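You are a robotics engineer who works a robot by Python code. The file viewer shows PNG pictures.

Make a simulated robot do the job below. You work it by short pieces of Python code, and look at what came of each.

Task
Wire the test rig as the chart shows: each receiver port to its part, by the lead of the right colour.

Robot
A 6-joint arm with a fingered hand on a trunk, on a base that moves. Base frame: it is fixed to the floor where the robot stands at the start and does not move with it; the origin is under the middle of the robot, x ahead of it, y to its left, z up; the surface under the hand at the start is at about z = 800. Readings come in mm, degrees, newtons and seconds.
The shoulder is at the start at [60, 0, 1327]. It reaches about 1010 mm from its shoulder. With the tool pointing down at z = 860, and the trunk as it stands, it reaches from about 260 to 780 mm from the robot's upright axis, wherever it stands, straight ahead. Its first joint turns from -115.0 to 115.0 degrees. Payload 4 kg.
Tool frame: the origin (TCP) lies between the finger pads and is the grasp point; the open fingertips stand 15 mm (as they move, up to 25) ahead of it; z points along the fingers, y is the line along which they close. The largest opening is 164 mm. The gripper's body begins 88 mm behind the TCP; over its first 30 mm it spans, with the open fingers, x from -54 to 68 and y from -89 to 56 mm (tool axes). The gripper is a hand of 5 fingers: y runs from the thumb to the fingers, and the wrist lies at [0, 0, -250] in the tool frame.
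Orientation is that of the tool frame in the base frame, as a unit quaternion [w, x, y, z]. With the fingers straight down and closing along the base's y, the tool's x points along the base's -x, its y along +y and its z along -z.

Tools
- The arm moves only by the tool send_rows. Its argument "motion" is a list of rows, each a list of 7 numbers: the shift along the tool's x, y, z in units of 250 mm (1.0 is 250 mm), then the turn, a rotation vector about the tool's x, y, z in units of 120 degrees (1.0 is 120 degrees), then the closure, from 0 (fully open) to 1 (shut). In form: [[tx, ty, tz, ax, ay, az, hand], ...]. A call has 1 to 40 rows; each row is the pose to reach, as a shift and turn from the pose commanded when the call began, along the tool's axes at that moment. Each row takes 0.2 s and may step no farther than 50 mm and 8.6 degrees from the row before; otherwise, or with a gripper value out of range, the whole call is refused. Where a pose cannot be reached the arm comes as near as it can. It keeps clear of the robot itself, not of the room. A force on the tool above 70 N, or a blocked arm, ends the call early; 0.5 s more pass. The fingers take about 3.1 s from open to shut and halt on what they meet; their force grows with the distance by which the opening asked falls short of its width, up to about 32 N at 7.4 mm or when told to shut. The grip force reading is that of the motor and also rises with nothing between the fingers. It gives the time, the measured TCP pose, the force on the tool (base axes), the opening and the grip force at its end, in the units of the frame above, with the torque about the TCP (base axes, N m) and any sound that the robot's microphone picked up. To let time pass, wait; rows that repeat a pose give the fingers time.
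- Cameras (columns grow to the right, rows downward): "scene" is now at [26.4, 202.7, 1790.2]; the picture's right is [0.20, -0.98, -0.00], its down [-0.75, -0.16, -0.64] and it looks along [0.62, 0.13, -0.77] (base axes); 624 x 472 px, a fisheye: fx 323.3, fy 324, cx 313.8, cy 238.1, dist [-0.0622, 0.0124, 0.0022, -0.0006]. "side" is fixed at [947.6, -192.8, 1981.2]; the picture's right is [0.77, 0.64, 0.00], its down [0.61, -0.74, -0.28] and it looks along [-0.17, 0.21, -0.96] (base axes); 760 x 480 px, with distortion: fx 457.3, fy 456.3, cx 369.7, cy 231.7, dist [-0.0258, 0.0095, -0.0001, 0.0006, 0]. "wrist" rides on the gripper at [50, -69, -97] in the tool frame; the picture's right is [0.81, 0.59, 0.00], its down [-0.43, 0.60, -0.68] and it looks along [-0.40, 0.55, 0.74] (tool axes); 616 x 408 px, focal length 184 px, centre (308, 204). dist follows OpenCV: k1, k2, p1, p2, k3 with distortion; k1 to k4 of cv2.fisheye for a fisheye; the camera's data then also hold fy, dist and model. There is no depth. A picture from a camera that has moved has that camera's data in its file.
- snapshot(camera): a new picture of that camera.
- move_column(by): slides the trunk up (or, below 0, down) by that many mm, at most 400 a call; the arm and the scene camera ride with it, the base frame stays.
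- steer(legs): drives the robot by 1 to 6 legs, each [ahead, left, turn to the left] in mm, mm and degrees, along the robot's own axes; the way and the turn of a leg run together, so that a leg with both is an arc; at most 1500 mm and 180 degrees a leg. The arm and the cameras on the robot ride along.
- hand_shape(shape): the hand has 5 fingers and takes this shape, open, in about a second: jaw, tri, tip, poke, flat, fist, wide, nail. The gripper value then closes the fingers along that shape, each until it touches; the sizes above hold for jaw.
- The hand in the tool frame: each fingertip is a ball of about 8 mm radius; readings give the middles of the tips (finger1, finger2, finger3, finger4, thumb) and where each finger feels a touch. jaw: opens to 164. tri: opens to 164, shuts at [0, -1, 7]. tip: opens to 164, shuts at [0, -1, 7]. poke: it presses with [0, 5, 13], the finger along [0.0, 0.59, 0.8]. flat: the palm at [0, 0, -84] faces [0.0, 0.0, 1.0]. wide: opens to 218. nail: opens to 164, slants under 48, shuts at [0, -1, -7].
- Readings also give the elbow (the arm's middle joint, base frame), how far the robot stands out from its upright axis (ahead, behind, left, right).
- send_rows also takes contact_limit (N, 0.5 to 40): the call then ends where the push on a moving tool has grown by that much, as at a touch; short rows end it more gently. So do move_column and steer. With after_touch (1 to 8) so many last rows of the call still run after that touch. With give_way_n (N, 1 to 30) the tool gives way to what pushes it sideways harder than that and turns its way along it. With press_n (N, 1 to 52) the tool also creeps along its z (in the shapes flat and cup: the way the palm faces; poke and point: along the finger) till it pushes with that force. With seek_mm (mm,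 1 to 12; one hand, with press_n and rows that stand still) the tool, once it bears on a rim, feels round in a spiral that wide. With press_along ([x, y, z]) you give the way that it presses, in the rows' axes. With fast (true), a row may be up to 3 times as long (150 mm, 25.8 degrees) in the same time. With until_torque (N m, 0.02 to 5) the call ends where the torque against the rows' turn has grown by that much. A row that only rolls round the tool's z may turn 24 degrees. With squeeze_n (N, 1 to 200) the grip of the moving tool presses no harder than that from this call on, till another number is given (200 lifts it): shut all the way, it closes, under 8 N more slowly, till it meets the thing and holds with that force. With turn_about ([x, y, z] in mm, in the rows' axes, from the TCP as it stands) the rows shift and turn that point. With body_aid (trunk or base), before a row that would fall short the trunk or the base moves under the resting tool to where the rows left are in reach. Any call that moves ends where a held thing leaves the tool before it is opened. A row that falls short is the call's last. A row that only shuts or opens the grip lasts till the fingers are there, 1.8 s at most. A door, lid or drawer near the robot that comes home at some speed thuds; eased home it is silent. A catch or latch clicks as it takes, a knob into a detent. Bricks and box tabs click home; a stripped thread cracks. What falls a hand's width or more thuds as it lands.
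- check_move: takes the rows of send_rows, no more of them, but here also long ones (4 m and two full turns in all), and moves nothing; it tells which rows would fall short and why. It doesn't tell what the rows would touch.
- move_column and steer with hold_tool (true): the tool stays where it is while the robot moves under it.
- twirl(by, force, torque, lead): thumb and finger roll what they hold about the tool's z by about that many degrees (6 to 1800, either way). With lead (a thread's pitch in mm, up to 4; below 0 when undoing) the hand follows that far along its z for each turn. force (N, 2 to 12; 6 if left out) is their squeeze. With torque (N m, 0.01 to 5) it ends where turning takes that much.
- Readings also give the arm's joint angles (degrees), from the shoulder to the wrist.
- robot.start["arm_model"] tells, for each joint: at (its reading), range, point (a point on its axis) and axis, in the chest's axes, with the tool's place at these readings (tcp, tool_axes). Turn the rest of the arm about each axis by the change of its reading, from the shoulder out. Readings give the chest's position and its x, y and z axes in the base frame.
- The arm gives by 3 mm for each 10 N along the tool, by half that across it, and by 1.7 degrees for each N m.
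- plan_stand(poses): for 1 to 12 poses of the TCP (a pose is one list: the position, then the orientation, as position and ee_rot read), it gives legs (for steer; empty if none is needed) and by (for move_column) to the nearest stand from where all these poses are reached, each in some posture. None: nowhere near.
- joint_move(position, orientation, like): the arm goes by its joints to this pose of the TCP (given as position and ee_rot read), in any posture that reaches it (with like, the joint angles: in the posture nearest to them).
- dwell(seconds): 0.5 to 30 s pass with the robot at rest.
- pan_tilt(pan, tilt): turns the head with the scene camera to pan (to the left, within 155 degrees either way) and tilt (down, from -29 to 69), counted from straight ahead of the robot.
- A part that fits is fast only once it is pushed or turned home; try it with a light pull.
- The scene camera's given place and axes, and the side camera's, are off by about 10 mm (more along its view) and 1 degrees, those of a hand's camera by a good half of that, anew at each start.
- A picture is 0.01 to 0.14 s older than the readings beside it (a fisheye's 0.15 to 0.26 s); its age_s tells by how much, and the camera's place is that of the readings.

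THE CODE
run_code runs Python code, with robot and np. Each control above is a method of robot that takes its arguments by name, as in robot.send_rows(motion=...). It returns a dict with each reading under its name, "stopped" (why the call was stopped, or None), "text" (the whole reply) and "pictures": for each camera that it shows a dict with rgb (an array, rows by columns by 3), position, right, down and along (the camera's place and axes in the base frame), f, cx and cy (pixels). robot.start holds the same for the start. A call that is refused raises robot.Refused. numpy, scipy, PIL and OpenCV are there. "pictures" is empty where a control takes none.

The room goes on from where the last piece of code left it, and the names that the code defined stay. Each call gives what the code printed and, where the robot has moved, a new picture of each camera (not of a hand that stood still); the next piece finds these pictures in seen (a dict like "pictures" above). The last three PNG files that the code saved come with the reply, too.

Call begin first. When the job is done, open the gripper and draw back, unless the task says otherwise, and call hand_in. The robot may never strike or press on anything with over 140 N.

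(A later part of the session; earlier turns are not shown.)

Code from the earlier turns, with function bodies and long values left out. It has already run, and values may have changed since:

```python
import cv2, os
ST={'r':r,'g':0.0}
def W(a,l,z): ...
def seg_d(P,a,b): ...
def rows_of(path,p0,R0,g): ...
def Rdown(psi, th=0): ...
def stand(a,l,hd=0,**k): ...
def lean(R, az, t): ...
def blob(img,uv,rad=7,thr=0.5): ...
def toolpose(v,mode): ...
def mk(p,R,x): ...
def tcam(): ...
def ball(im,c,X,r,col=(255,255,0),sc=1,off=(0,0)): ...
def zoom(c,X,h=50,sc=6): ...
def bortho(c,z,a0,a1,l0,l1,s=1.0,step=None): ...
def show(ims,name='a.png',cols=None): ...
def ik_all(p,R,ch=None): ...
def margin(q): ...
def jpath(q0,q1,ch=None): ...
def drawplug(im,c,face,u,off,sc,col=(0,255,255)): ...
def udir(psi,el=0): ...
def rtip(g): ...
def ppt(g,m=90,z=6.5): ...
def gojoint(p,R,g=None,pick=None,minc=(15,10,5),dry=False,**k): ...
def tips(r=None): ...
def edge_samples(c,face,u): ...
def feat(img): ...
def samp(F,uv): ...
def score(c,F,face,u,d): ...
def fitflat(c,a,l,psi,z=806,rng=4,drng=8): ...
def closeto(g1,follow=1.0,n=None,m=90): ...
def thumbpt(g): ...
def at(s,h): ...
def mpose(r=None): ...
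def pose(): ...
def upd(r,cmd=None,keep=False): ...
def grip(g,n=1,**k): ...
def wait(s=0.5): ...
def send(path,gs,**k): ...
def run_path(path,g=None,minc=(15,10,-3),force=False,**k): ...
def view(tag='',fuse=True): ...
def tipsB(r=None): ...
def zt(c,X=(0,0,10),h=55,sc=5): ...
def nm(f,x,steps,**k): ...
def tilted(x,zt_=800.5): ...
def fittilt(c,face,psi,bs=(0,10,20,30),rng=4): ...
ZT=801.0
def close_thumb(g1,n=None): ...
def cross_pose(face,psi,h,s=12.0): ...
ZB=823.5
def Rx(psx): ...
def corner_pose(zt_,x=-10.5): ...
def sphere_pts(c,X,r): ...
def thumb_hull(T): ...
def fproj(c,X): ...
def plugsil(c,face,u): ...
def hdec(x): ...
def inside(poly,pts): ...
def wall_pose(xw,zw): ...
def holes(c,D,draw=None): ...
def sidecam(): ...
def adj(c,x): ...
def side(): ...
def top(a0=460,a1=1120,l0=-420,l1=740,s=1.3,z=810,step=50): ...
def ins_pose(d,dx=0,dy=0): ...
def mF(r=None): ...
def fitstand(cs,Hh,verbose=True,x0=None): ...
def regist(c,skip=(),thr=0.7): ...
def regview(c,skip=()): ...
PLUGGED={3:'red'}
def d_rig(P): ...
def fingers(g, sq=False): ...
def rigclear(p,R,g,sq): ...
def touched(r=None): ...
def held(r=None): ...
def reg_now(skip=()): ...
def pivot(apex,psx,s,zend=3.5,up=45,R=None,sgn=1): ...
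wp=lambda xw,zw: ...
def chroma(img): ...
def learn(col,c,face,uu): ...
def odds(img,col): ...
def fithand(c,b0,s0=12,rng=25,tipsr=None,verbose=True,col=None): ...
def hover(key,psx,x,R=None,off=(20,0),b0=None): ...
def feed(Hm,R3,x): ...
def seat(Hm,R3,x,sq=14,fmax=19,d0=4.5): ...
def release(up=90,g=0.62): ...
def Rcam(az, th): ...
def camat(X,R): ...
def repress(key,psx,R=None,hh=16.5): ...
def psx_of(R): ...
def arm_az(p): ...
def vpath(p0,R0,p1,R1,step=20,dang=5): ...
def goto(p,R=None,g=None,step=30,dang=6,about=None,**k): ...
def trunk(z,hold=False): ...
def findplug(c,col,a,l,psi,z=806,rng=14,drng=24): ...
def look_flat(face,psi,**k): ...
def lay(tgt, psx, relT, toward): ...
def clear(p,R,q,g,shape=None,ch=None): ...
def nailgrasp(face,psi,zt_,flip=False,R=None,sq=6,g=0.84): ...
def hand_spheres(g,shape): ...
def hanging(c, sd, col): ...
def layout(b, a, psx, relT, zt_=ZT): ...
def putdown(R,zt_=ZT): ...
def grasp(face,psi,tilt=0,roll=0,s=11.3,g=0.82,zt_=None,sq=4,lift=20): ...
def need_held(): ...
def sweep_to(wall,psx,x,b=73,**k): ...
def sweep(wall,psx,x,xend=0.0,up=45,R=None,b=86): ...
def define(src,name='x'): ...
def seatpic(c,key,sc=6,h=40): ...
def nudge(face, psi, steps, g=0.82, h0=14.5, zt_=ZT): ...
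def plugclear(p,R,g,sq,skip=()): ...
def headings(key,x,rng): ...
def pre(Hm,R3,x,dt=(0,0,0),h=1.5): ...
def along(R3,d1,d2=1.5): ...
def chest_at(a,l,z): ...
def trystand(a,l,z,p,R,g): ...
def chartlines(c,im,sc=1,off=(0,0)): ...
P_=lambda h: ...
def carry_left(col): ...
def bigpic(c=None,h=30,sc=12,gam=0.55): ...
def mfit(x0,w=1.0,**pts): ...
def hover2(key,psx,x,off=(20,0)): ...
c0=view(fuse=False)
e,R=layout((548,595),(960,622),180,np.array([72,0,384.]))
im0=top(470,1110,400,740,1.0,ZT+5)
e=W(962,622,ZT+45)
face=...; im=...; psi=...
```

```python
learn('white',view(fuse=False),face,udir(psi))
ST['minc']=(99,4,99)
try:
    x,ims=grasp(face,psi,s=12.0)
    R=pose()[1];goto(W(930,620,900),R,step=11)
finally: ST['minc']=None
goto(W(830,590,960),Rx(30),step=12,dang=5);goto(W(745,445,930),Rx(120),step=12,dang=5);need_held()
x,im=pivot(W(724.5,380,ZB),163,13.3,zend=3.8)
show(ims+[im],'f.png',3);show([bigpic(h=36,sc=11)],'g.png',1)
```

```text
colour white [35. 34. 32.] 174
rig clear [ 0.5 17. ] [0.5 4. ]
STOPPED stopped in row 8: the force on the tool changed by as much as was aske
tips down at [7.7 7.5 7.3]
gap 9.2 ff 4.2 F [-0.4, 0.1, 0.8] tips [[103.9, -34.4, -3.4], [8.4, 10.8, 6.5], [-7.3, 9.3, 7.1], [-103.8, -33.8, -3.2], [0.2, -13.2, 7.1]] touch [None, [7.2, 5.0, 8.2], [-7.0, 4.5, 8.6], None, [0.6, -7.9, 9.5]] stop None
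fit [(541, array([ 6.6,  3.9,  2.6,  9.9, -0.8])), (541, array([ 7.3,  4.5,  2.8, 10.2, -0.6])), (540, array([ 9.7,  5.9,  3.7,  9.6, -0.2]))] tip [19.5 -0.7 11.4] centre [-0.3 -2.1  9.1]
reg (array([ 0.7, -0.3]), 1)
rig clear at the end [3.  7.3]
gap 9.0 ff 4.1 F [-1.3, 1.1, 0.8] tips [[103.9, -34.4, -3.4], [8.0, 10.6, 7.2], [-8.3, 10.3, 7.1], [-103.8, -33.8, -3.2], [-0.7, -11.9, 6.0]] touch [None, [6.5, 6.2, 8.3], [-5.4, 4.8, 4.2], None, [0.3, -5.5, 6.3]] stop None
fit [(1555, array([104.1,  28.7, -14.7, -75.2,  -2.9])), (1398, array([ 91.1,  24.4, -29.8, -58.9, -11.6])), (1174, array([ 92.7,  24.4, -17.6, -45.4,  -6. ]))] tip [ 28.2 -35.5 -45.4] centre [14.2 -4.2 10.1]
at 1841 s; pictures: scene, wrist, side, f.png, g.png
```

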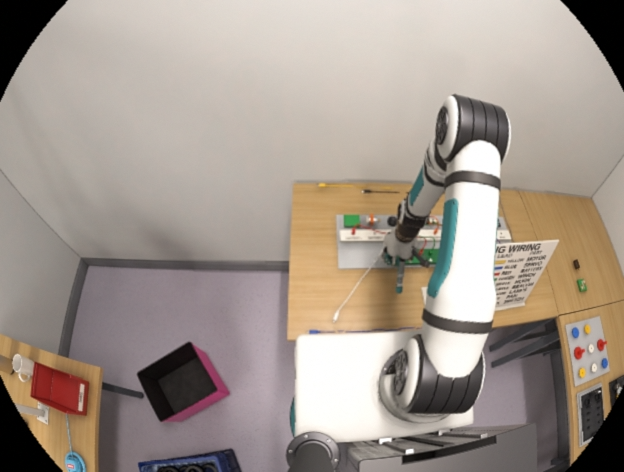

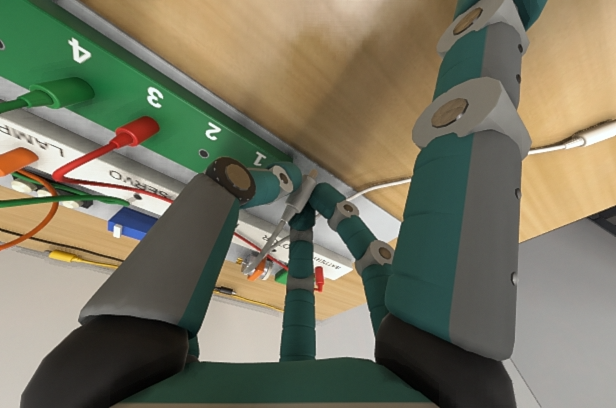

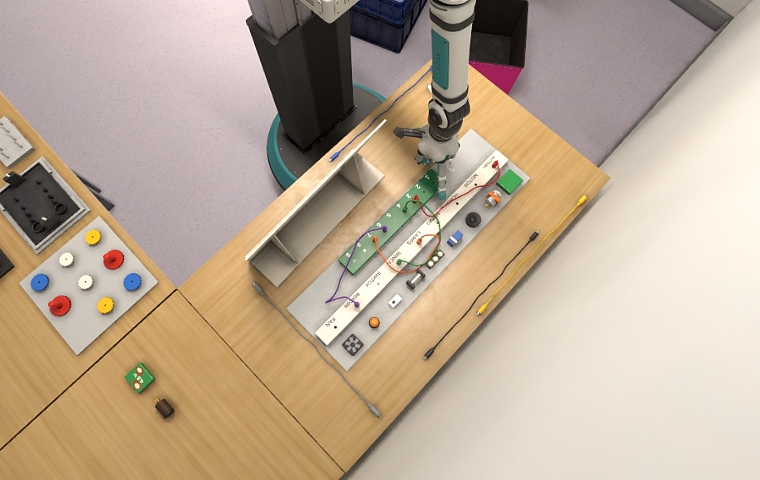

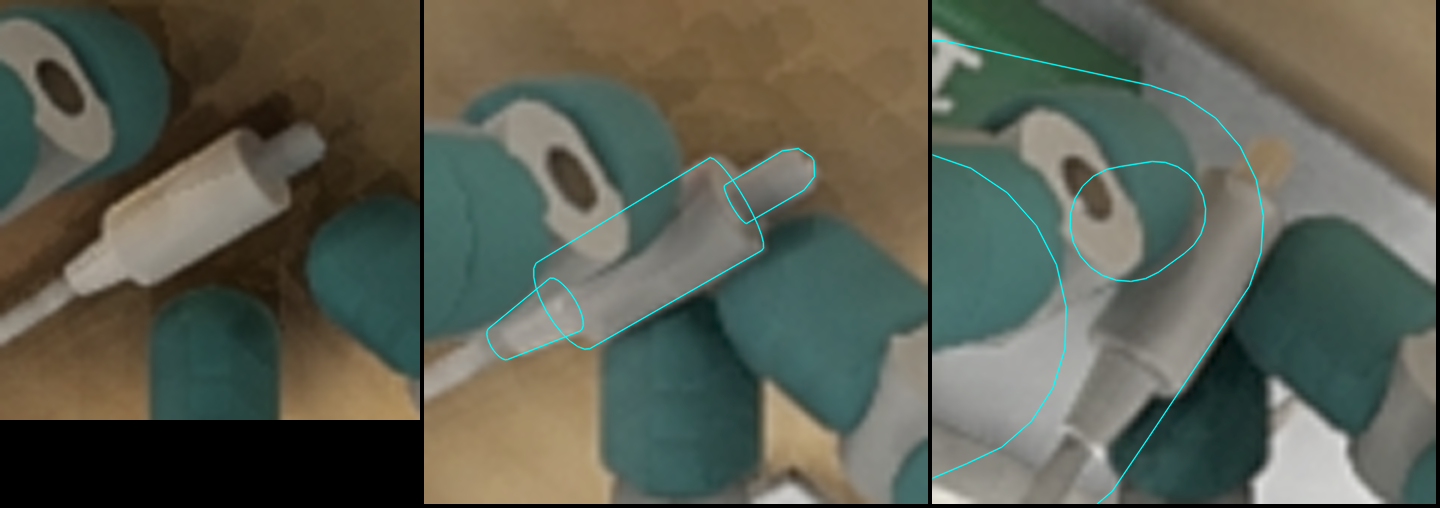

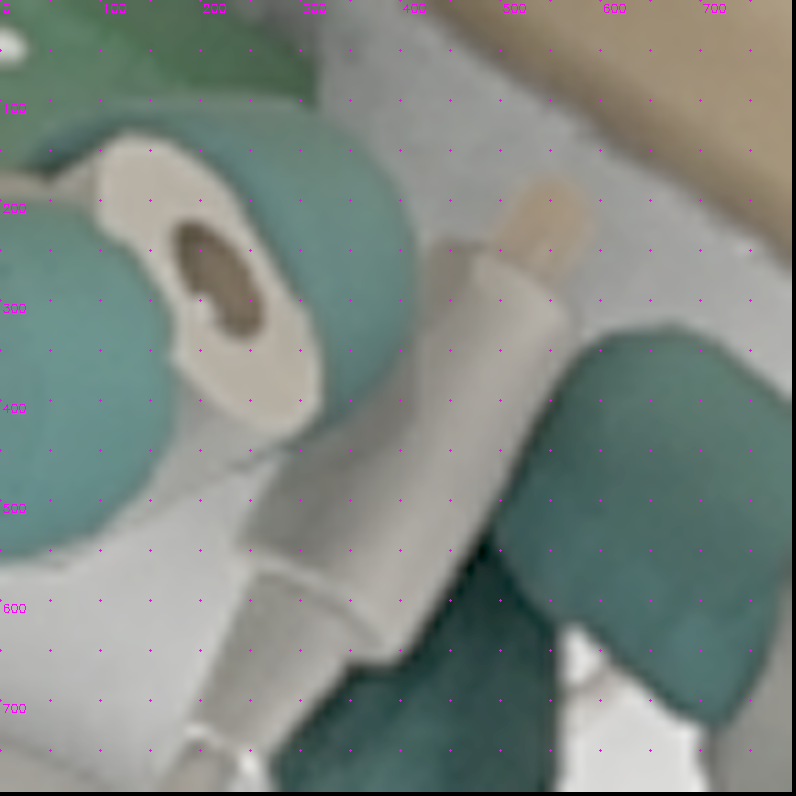

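```python
x,im=mfit([52,0,-1,11,1.5],ball=(553,212),rear=(318,605),cone=(225,742))
assert 40<x[0]<70
_fithand=fithand
def fithand(c,b0,s0=12,**k):
    if ST['col'] in MANUAL:
        x=np.array([b0,0,0,s0,1.5]);return (x,*hdec(x),bigpic(c,h=36,sc=11))
    return _fithand(c,b0,s0=s0,**k)
MANUAL={'white','grey','black'}
x1=x.copy();x,im2=sweep_to(W(779,366,ZB),180,x,b=78);tips()
show([im],'f.png',1);show([im2],'g.png',1)
```

```text
mfit [53.6 -1.2 -1.2 11.4  2.1] 3.9 tip [13.7  0.3 23. ] centre [1.  0.8 5.8]
reg (array([-0.2,  1.4]), 1)
hc [12.2  0.4 21. ] z0 18.0 xend 7.4 rig clear [5.3 5.5] [3.5 6.5]
gap 8.8 ff 3.5 F [0.4, 0.4, 0.2] tips [[103.9, -34.4, -3.4], [8.4, 9.8, 6.7], [-6.7, 10.4, 7.2], [-103.8, -33.8, -3.2], [0.0, -13.2, 6.9]] touch [None, [4.9, 5.2, 7.6], [-1.7, 6.2, 4.8], None, [1.0, -7.4, 5.1]] stop None
at 1850 s; pictures: scene, wrist, side, f.png, g.png
```

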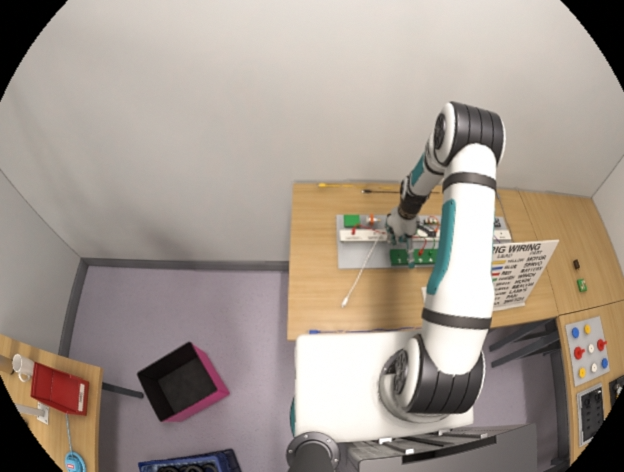

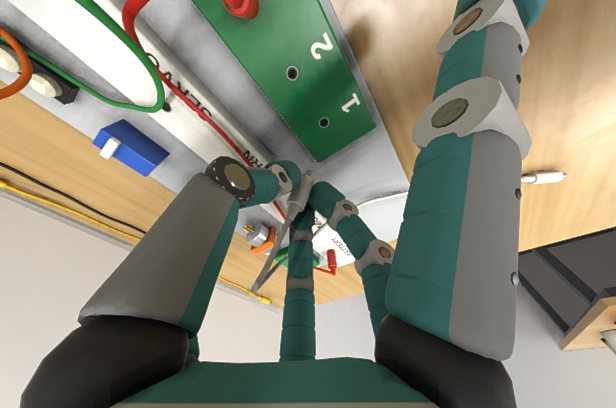

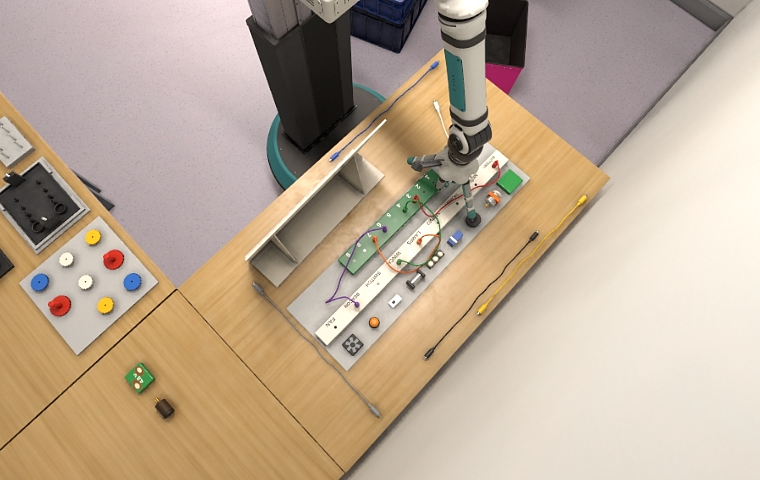

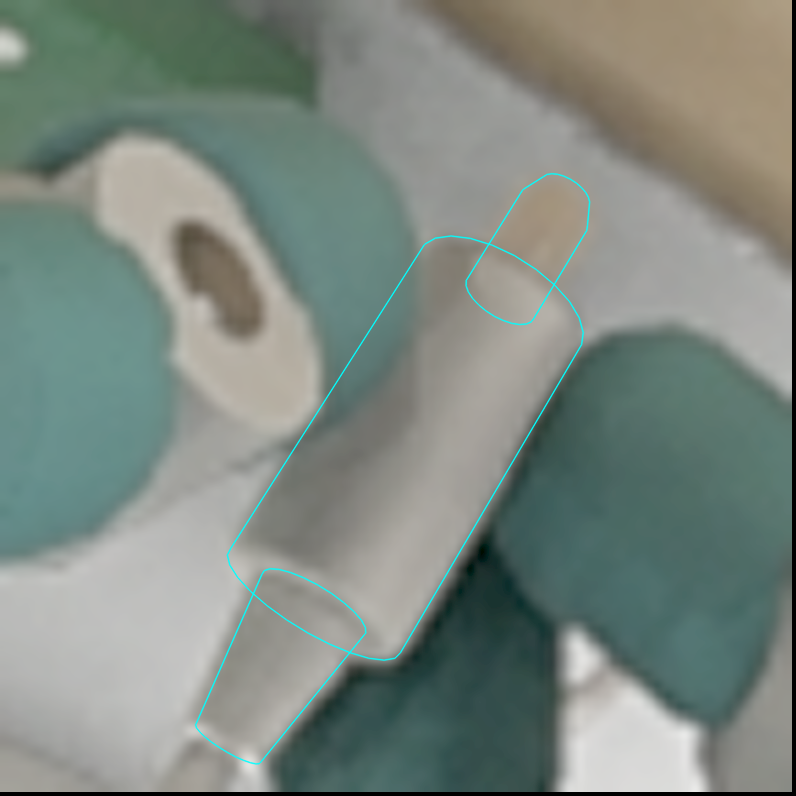

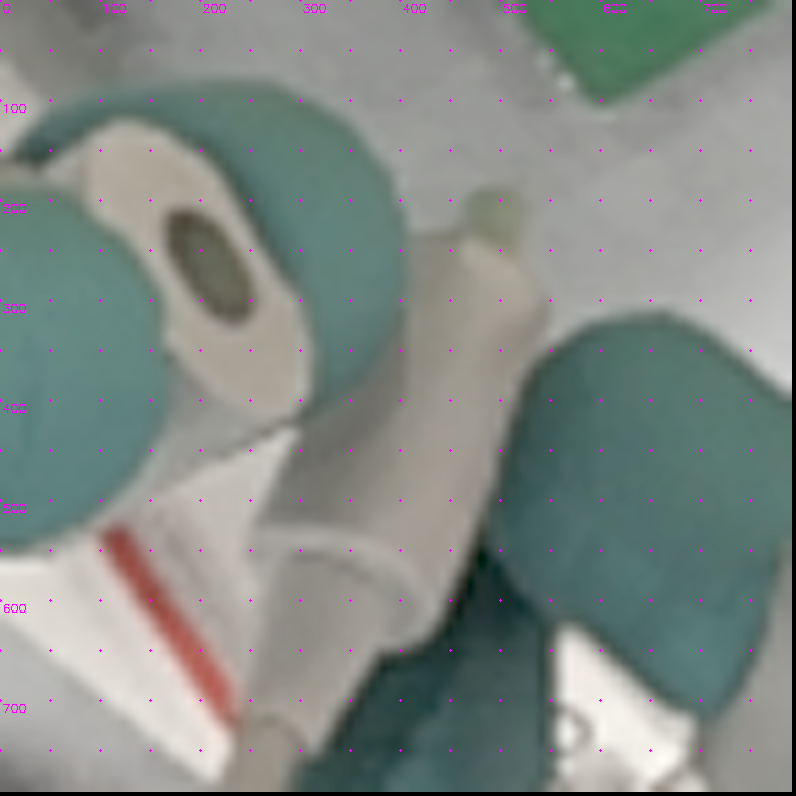

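```python
x,im=mfit([72,0,-1,11,1.5],ball=(493,218),rear=(345,585),cone=(280,738))
headings('HORN',x,range(180,251,10));show([im[::2,::2]],'f.png',1)
```

```text
mfit [68.8 -0.8 -1.3 11.1  1.2] 6.0 tip [ 8.8 -0.4 25.7] centre [ 1.2 -0.1  6. ]
180 plugs [31.6, 32.3, 32.3, 32.3] splayed [np.float64(4.1), np.float64(17.1)]
190 plugs [15.8, 12.4, 12.4, 12.4] splayed [np.float64(4.1), np.float64(12.4)]
200 plugs [4.5, -7.4, -7.4, -7.4] splayed [np.float64(4.1), np.float64(-7.4)]
210 plugs [7.0, -1.6, -1.6, -1.6] splayed [np.float64(4.1), np.float64(-1.6)]
220 plugs [20.5, 13.9, 13.9, 13.9] splayed [np.float64(7.0), np.float64(13.9)]
230 plugs [36.6, 28.1, 28.1, 28.1] splayed [np.float64(-3.4), np.float64(18.0)]
240 plugs [44.5, 29.8, 29.8, 29.8] splayed [np.float64(-8.4), np.float64(8.4)]
250 plugs [39.2, 20.5, 20.5, 20.5] splayed [np.float64(-8.4), np.float64(4.6)]
at 1850 s; pictures: f.png
```

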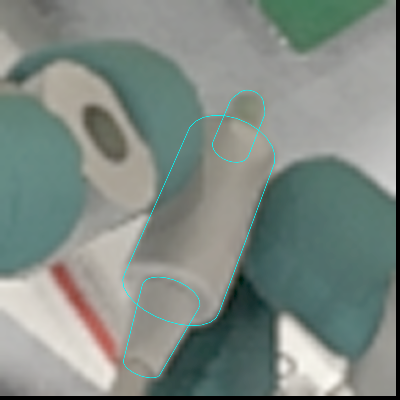

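```python
_,im2=sweep_to(W(779,366,ZB),180,x,b=86);tips()
show([im2],'g.png',1)
```

```text
reg (array([0.2, 0. ]), 2)
hc [ 7.9 -0.4 23.4] z0 20.4 xend 5.0 rig clear [6.3 7.9] [5.9 9. ]
gap 7.4 ff 2.8 F [-0.5, 0.4, 0.0] tips [[103.7, -34.2, -2.6], [6.7, 7.5, 6.4], [-5.9, 8.2, 6.1], [-105.1, -34.0, -4.5], [-0.5, -11.3, 5.7]] touch [None, [5.2, 3.6, 5.4], [-2.9, 3.6, 5.8], None, [1.8, -7.5, 5.9]] stop None
at 1857 s; pictures: scene, wrist, side, g.png
```

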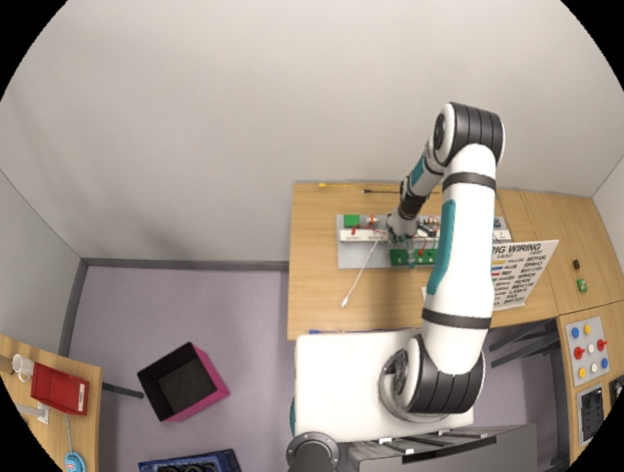

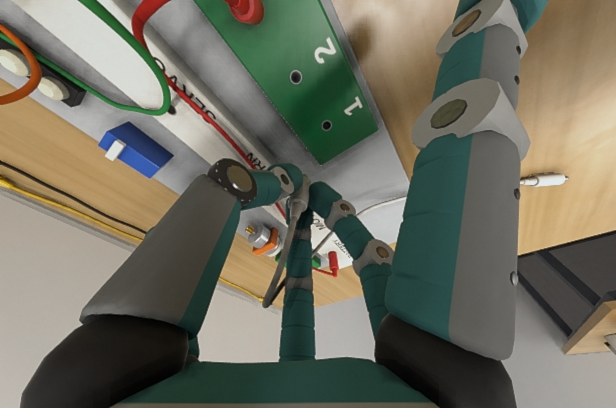

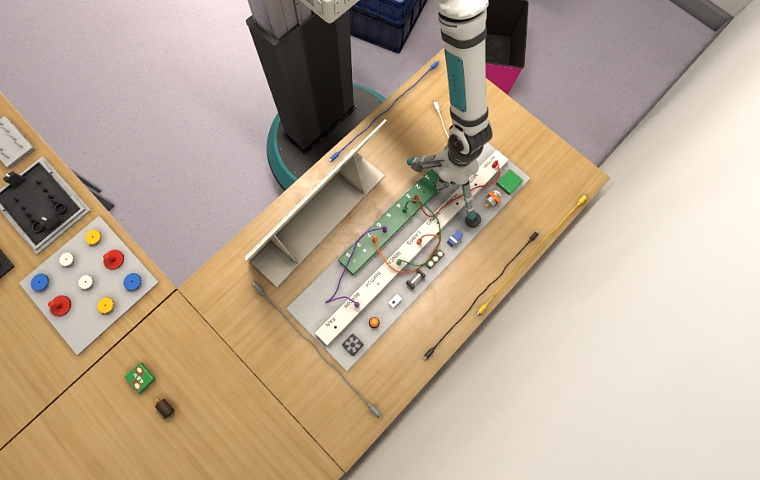

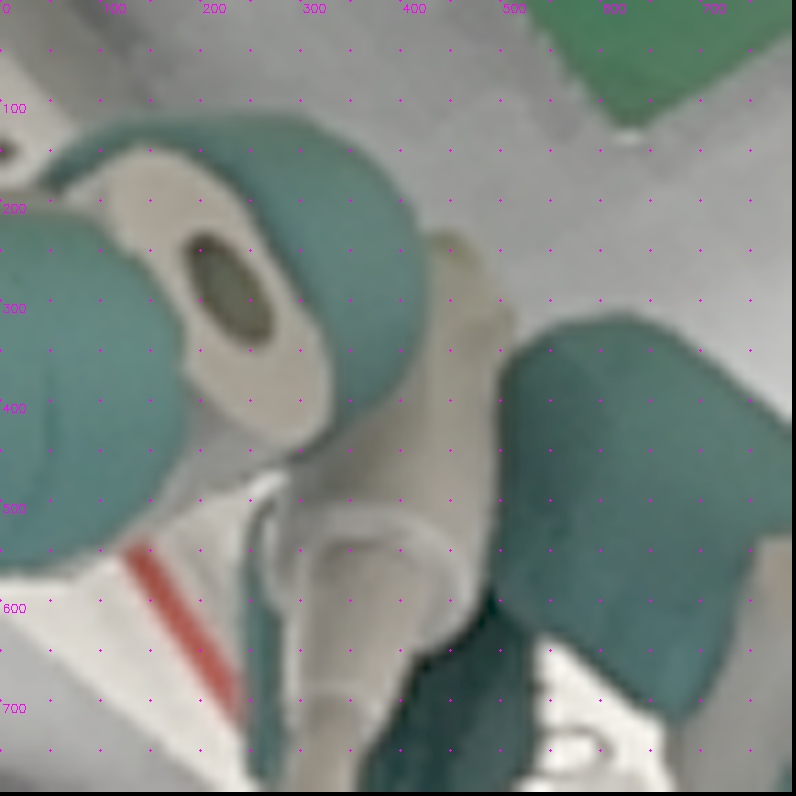

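```python
x,im=mfit([84,0,-1,11,1.0],ball=(440,264),rear=(372,582),cone=(335,725))
grip(1.0,2,squeeze_n=6)
p,R=pose();goto(np.r_[p[:2],905],R,step=8);goto(W(875,353,900),R,step=8)
Hm,R3,c=hover2('HORN',180,x)
bigpic(c,h=36,sc=6);im2,off,sc=ST['big'];im2=im2.copy();drawplug(im2,tcam(),*hdec(x),off,sc)
ims=pre(Hm,R3,x);print(mF());show([im[::2,::2],im2]+ims,'f.png',4)
```

```text
mfit [83.4  2.1 -1.3  8.8  0.8] 8.7 tip [ 3.5  0.2 25.1] centre [ 1.3 -0.5  6.4]
reg (array([-0.6, -0.3]), 2)
hole HORN [0.1 0.2] 1.5
[ 0.  -0.   0.4]
at 1867 s; pictures: scene, wrist, side, f.png
```

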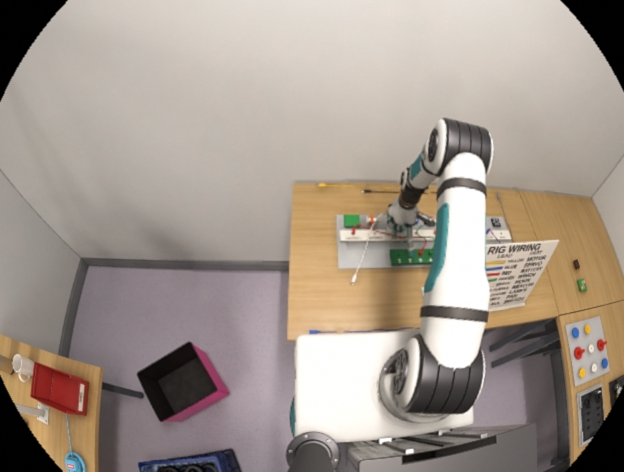

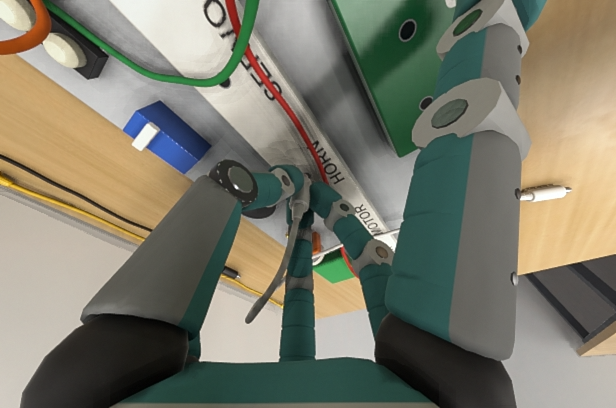

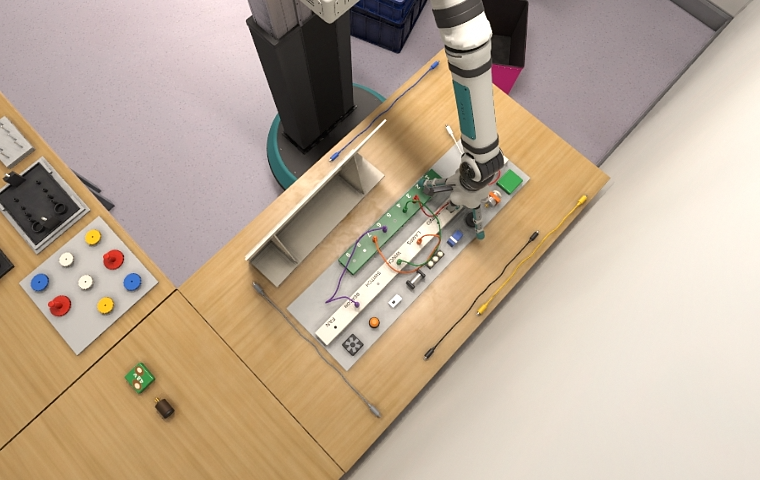

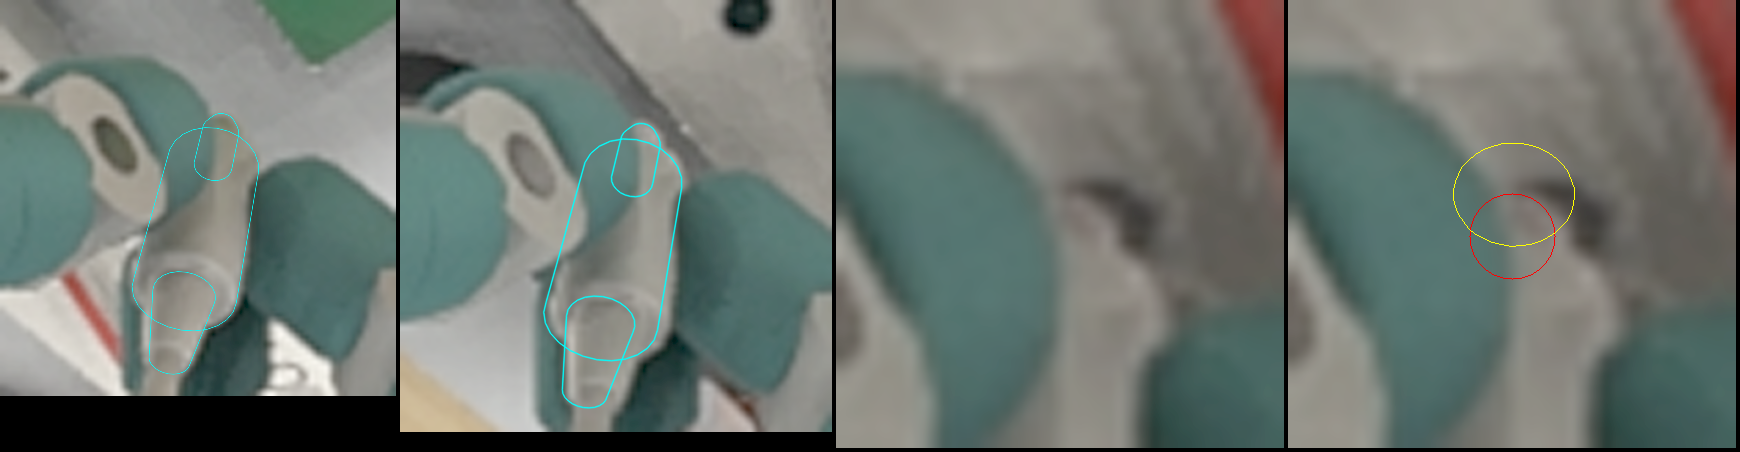

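```python
def pinpic():
    wait();c=view(fuse=False);ct=tcam();f_,u_=hdec(x);im,off=zoom(ct|{'rgb':c['rgb']},f_+7.5*u_,16,14);im=im.astype(float);lo,hi=np.percentile(im,1),np.percentile(im,99.5)
    im=np.clip(255*np.clip((im-lo)/(hi-lo),0,1)**0.8,0,255).astype(np.uint8)
    for v in range(0,448,50):
        for u in range(0,448,50): cv2.circle(im,(u,v),1,(255,0,255),-1)
    return im
d=R3@np.array([1.8,0.15,0]);p,_=pose();goto(p+d,R3,step=1);Hm=Hm+d
show([pinpic()],'f.png',1);print(mF(),mpose()[0]-pose()[0])
```

```text
[ 0.2 -0.1  0. ] [ 1.5 -2.7 -0.3]
at 1868 s; pictures: scene, wrist, side, f.png
```

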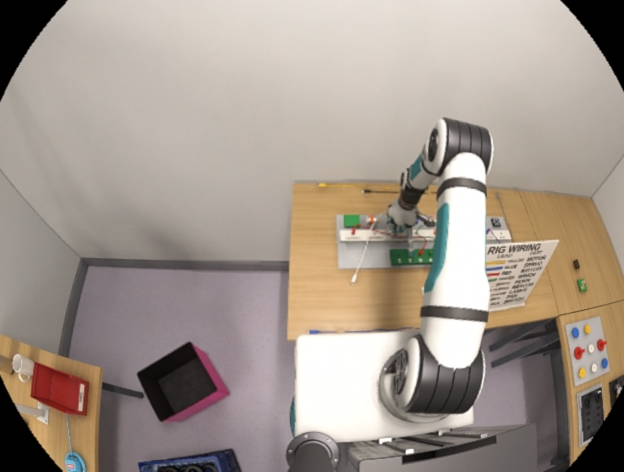

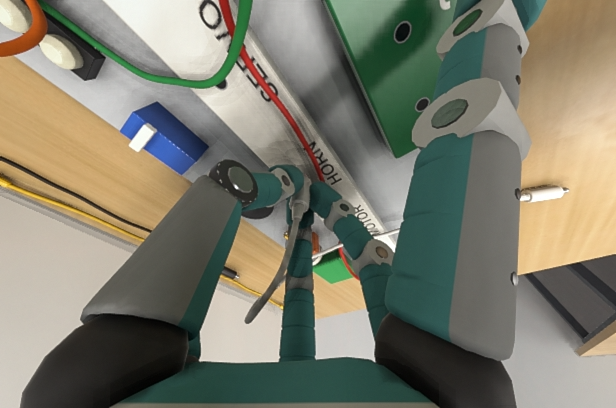

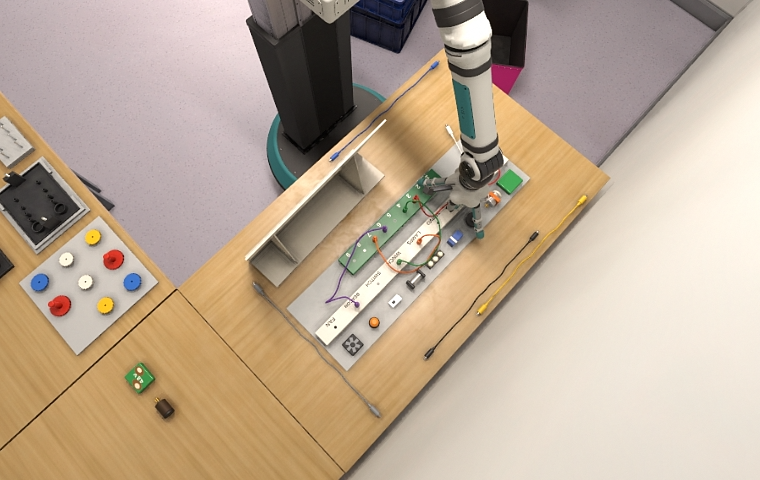

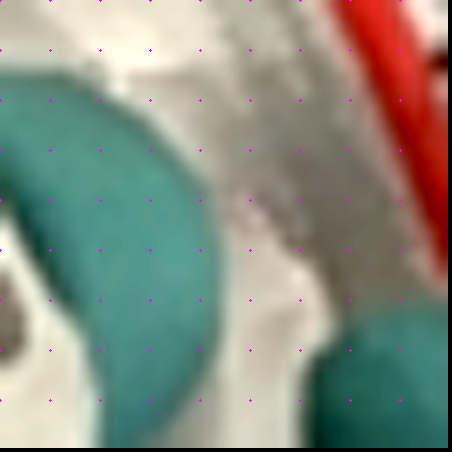

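```python
d=(-1.7,1.0,4.0);im=along(R3,d,1.0);print(mpose()[0]-pose()[0])
show([pinpic()],'f.png',1);tips()
```

```text
fed [0.8 0.2 1.6] None
[-1.1 -1.8  1.9]
gap 6.7 ff 4.2 F [0.7, 0.0, 3.2] tips [[104.3, -34.0, -2.7], [6.3, 7.6, 5.9], [-5.9, 8.2, 6.1], [-98.4, -31.6, 0.2], [-0.1, -10.0, 5.4]] touch [None, [5.4, 5.5, 4.9], [-3.0, 4.7, 5.8], None, [0.7, -7.1, 5.0]] stop None
at 1871 s; pictures: scene, wrist, side, f.png
```

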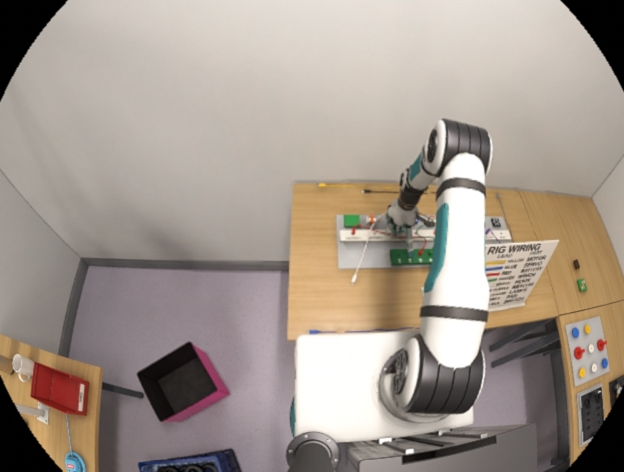

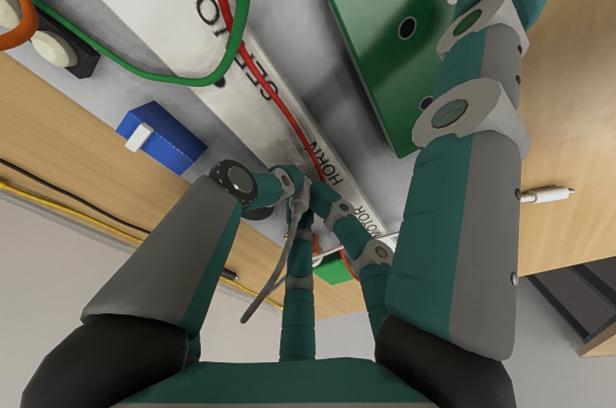

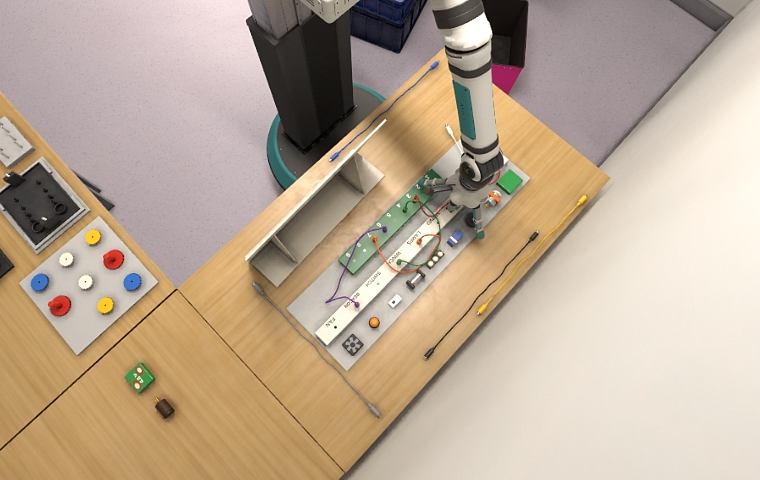

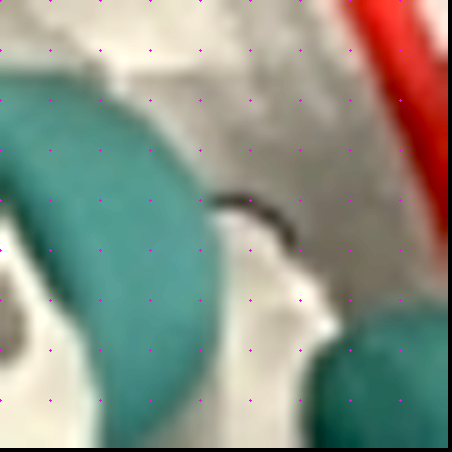

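```python
def here(R3,x):
    f_,u_=hdec(x);H=pose()[0]+R3@(f_+7.5*u_);H[2]=ZB;return H
x[3]=9.8;Hm=here(R3,x)
dep,Fp=seat(Hm,R3,x,fmax=14);print(tipsB()[[1,2,4],2]-ZB)
PLUGGED['HORN']='white'
c=release(up=50);ims=seatpic(c,'HORN');show(ims,'f.png',2)
```

```text
upright [ 0.5 -0.2  0.3] None
  d 6.0 depth 4.1 F [ 0.2 -0.5  2. ] gap 6.9  
  d 7.5 depth 5.4 F [ 0.5 -0.7  4.2] gap 6.8  
  d 9.0 depth 6.4 F [ 0.5 -1.1  5.4] gap 6.8  
  d 10.5 depth 7.5 F [ 1.  -0.7  6.7] gap 6.6  
  d 12.0 depth 9.0 F [ 0.3 -0.6  9. ] gap 6.6  
  d 13.2 depth 11.4 F [ 0.2 -1.8  6.6] gap 6.6  
  d 14.7 depth 11.7 F [-0.5 -1.4  7.2] gap 6.6  
  d 16.2 depth 11.8 F [-1.6 -0.6  9.9] gap 6.6  
  d 17.4 depth 11.9 F [-0.2  1.6 13.2] gap 6.6  
  d 18.6 depth 10.3 F [-1.   2.3 17.1] gap 6.6  
unloaded depth 10.6 F [ 2.7 -0.8 -0.1]; pull -4.7 N; end [2.5 0.3 0.8]
[ 8.1  8.7 10. ]
at 1896 s; pictures: scene, wrist, side, f.png
```

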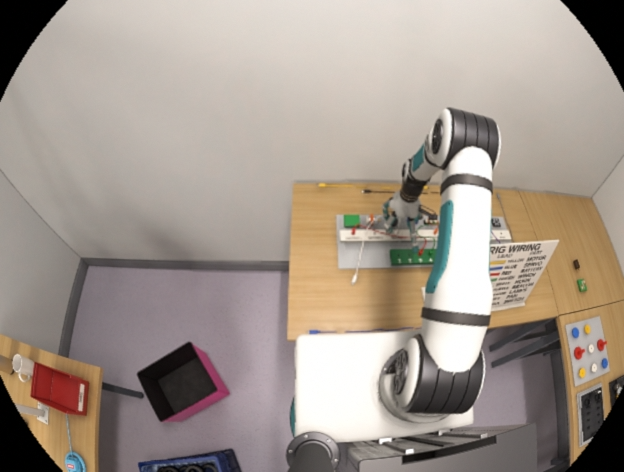

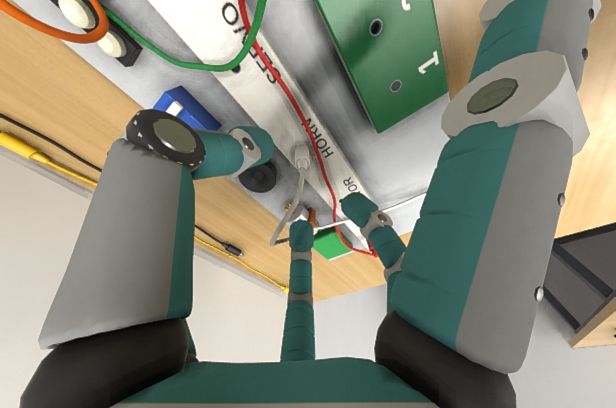

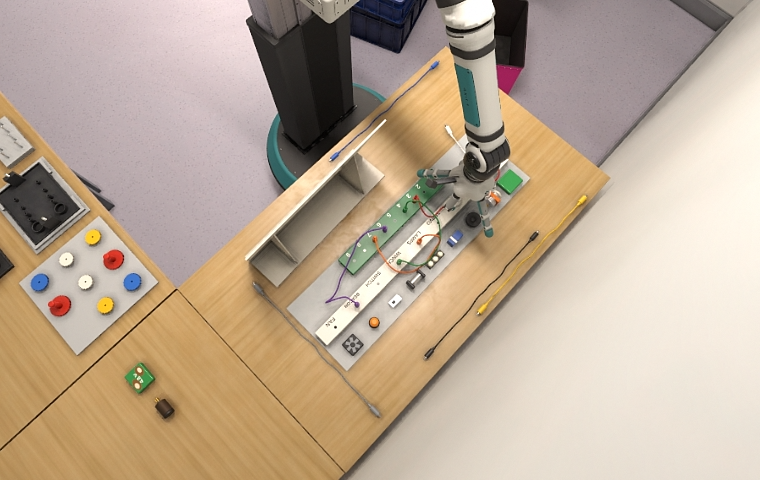

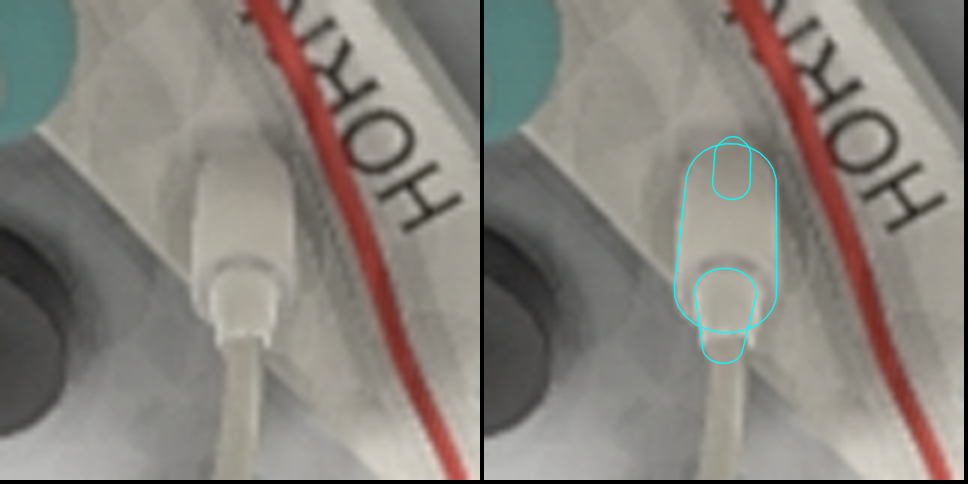

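```python
im=repress('HORN',180,hh=18)
c=release(up=120);ims=seatpic(c,'HORN')
goto(W(760,470,980),Rx(160),g=0.72);goto(W(690,520,900));wait();c=view()
show([ims[1],bortho(c,806,610,750,460,600,4,20)],'f.png',2)
```

```text
reg (array([-0.8,  1. ]), 1)
rig clear [ 8.8 25.3]
gap 6.5 ff 11.5 F [-1.4, 0.0, 0.0] tips [[89.5, -29.6, 5.2], [7.0, 8.6, 6.6], [-7.9, 10.8, 5.4], [-89.6, -30.1, 4.9], [-0.1, -11.1, 6.4]] touch [None, [3.2, 5.1, 6.9], [-4.9, 4.8, 7.1], None, [-0.6, -5.7, 5.2]] stop None
  d 1.5 sank 0.1 F [-0.7 -0.2  0.4] 
  d 3.0 sank 0.0 F [-1.   0.3  4.1] 
  d 4.5 sank 1.5 F [-1.1  1.1  7.2] 
  d 6.0 sank 1.7 F [-2.7  0.3  9.4] 
  d 7.5 sank 3.4 F [-3.8 -0.5 11.7] 
  d 9.0 sank 3.6 F [-4.1 -0.1 14.5] 
  d 10.5 sank 3.8 F [-4.5 -0.1 16.5] 
  d 12.0 sank 2.7 F [-5.   1.7 18.7] 
  d 13.5 sank 3.1 F [-4.1  2.  20.9] 
unloaded sank 2.0 [-0.7 -2.3  0.2]
at 1931 s; pictures: scene, wrist, side, f.png
```

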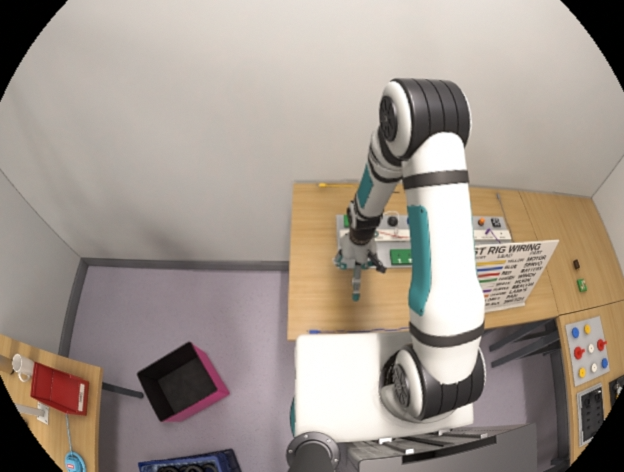

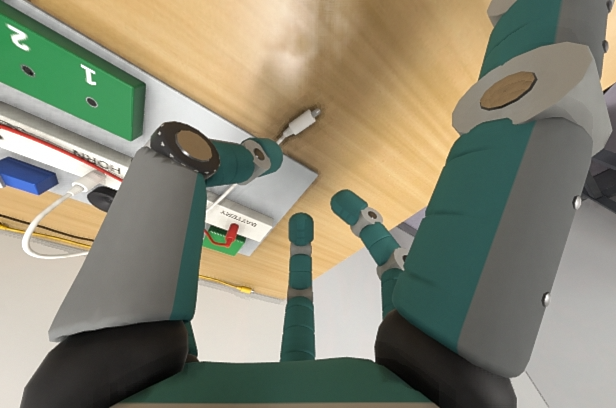

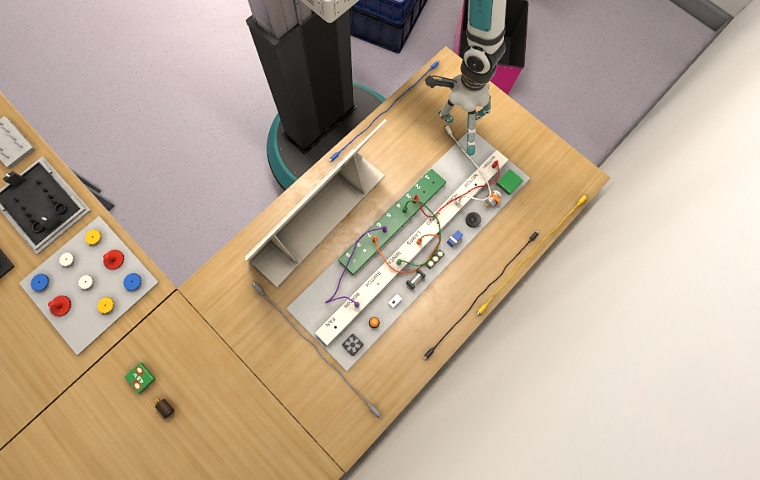

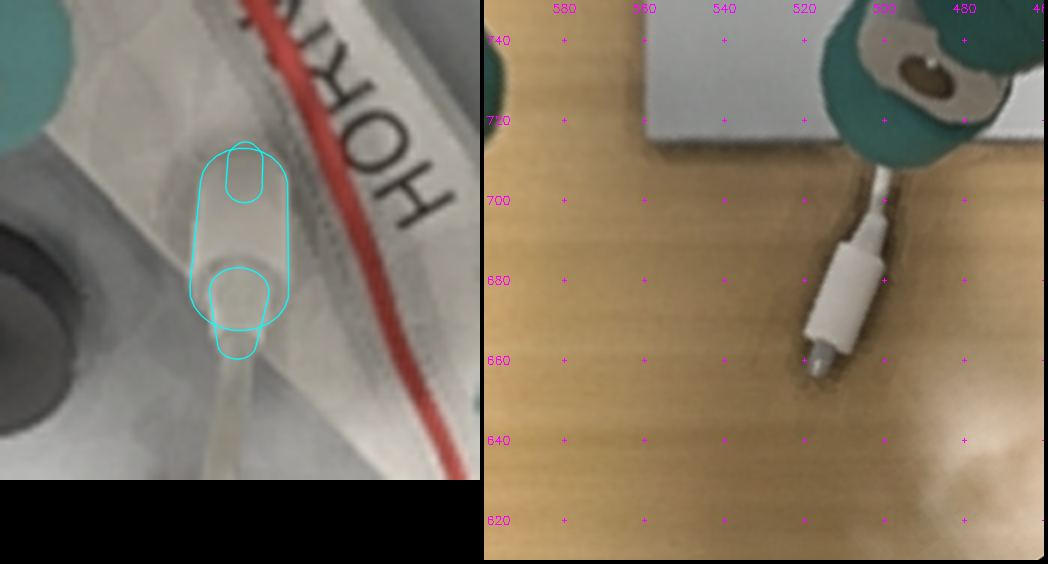

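```python
face,psi,im=look_flat(W(664,514,806),158,rng=4,drng=8)
x,ims=grasp(face,psi,s=13.0)
show([im,ims[0]],'f.png',2);show([ims[1]],'g.png',1)
```

```text
plug [665.  514.1 806. ] 157.5 0.156
rig clear [ 0.5 12.5] [ 0.5 -0.5]
STOPPED stopped in row 8: the force on the tool changed by as much as was aske
tips down at [8.3 8.3 7.7]
gap 10.6 ff 4.4 F [0.3, -0.6, 0.1] tips [[98.5, -32.2, 0.4], [8.6, 11.1, 6.0], [-7.9, 11.5, 6.0], [-98.7, -32.3, 0.1], [-0.2, -11.6, 7.5]] touch [None, [8.4, 4.6, 7.3], [-7.8, 5.1, 8.3], None, [-0.6, -7.2, 8.7]] stop None
at 1942 s; pictures: scene, wrist, side, f.png, g.png
```

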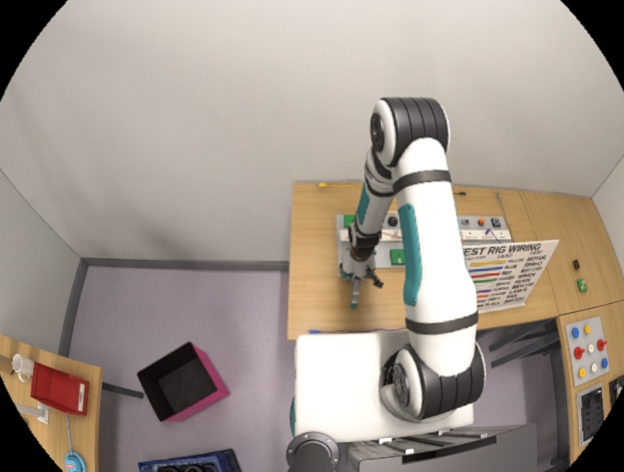

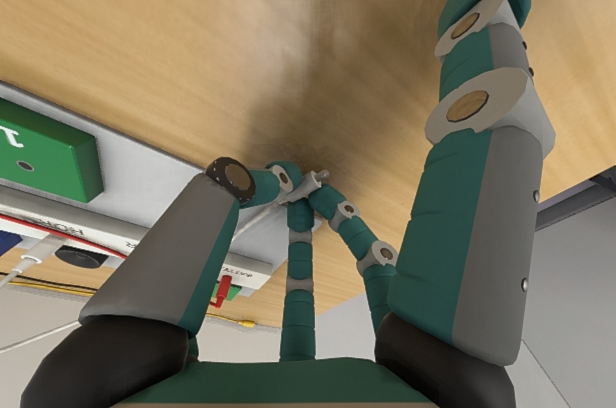

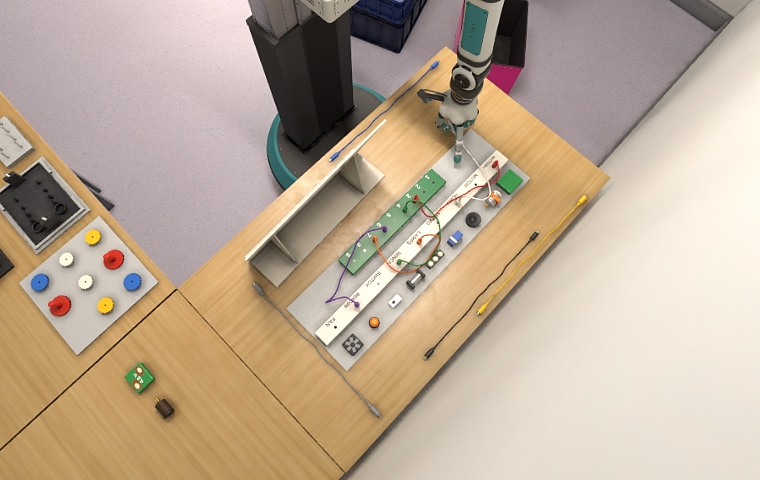

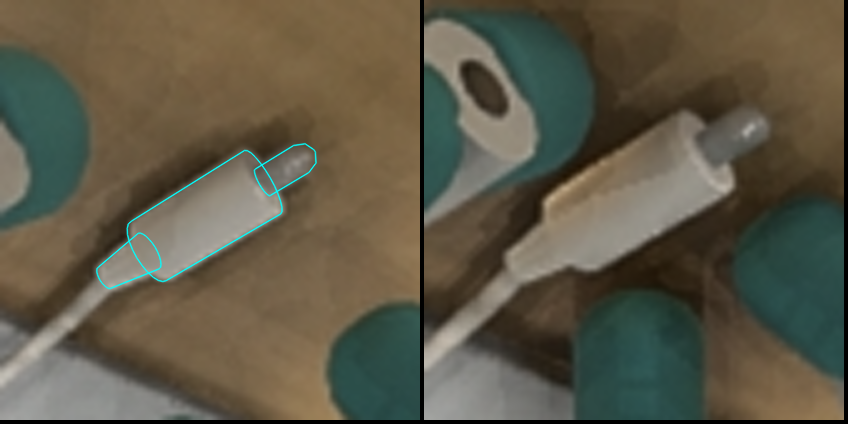

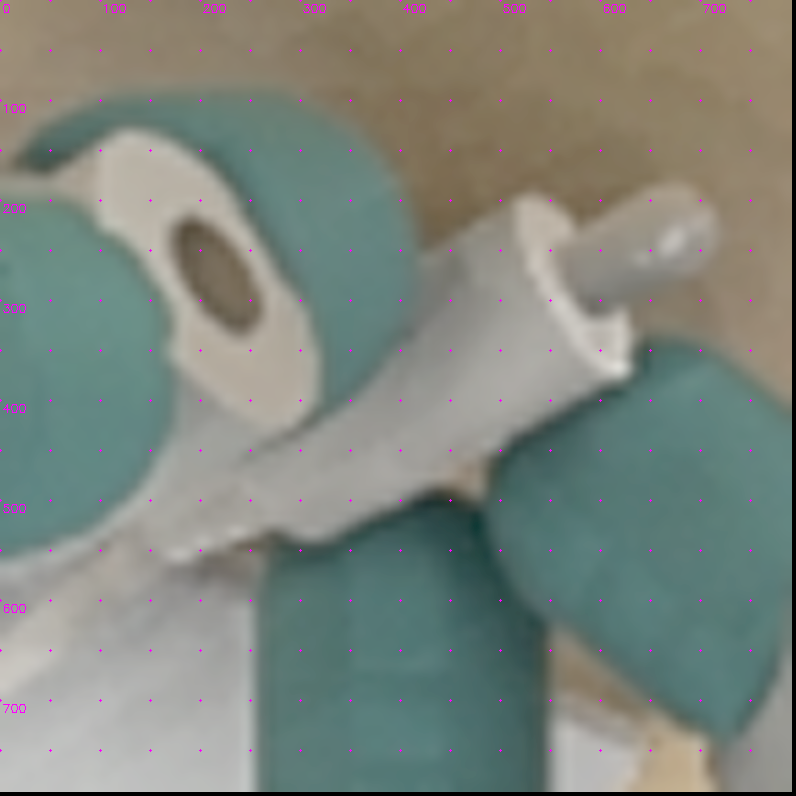

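```python
p,R=pose();goto(W(690,480,880),R,step=8)
_,im=pivot(W(724.5,380,ZB),163,12.7,zend=3.3)
show([im],'g.png',1)
```

```text
reg None
rig clear at the end [3.2 6.7]
gap 10.4 ff 3.9 F [0.2, 0.9, 2.1] tips [[97.3, -32.1, 0.7], [7.9, 9.1, 5.5], [-7.8, 8.8, 4.7], [-98.0, -31.9, 0.3], [0.3, -10.1, 5.5]] touch [None, [4.0, 7.6, 6.6], [-3.0, 8.3, 5.4], None, [0.4, -5.1, 5.5]] stop None
at 1953 s; pictures: scene, wrist, side, g.png
```

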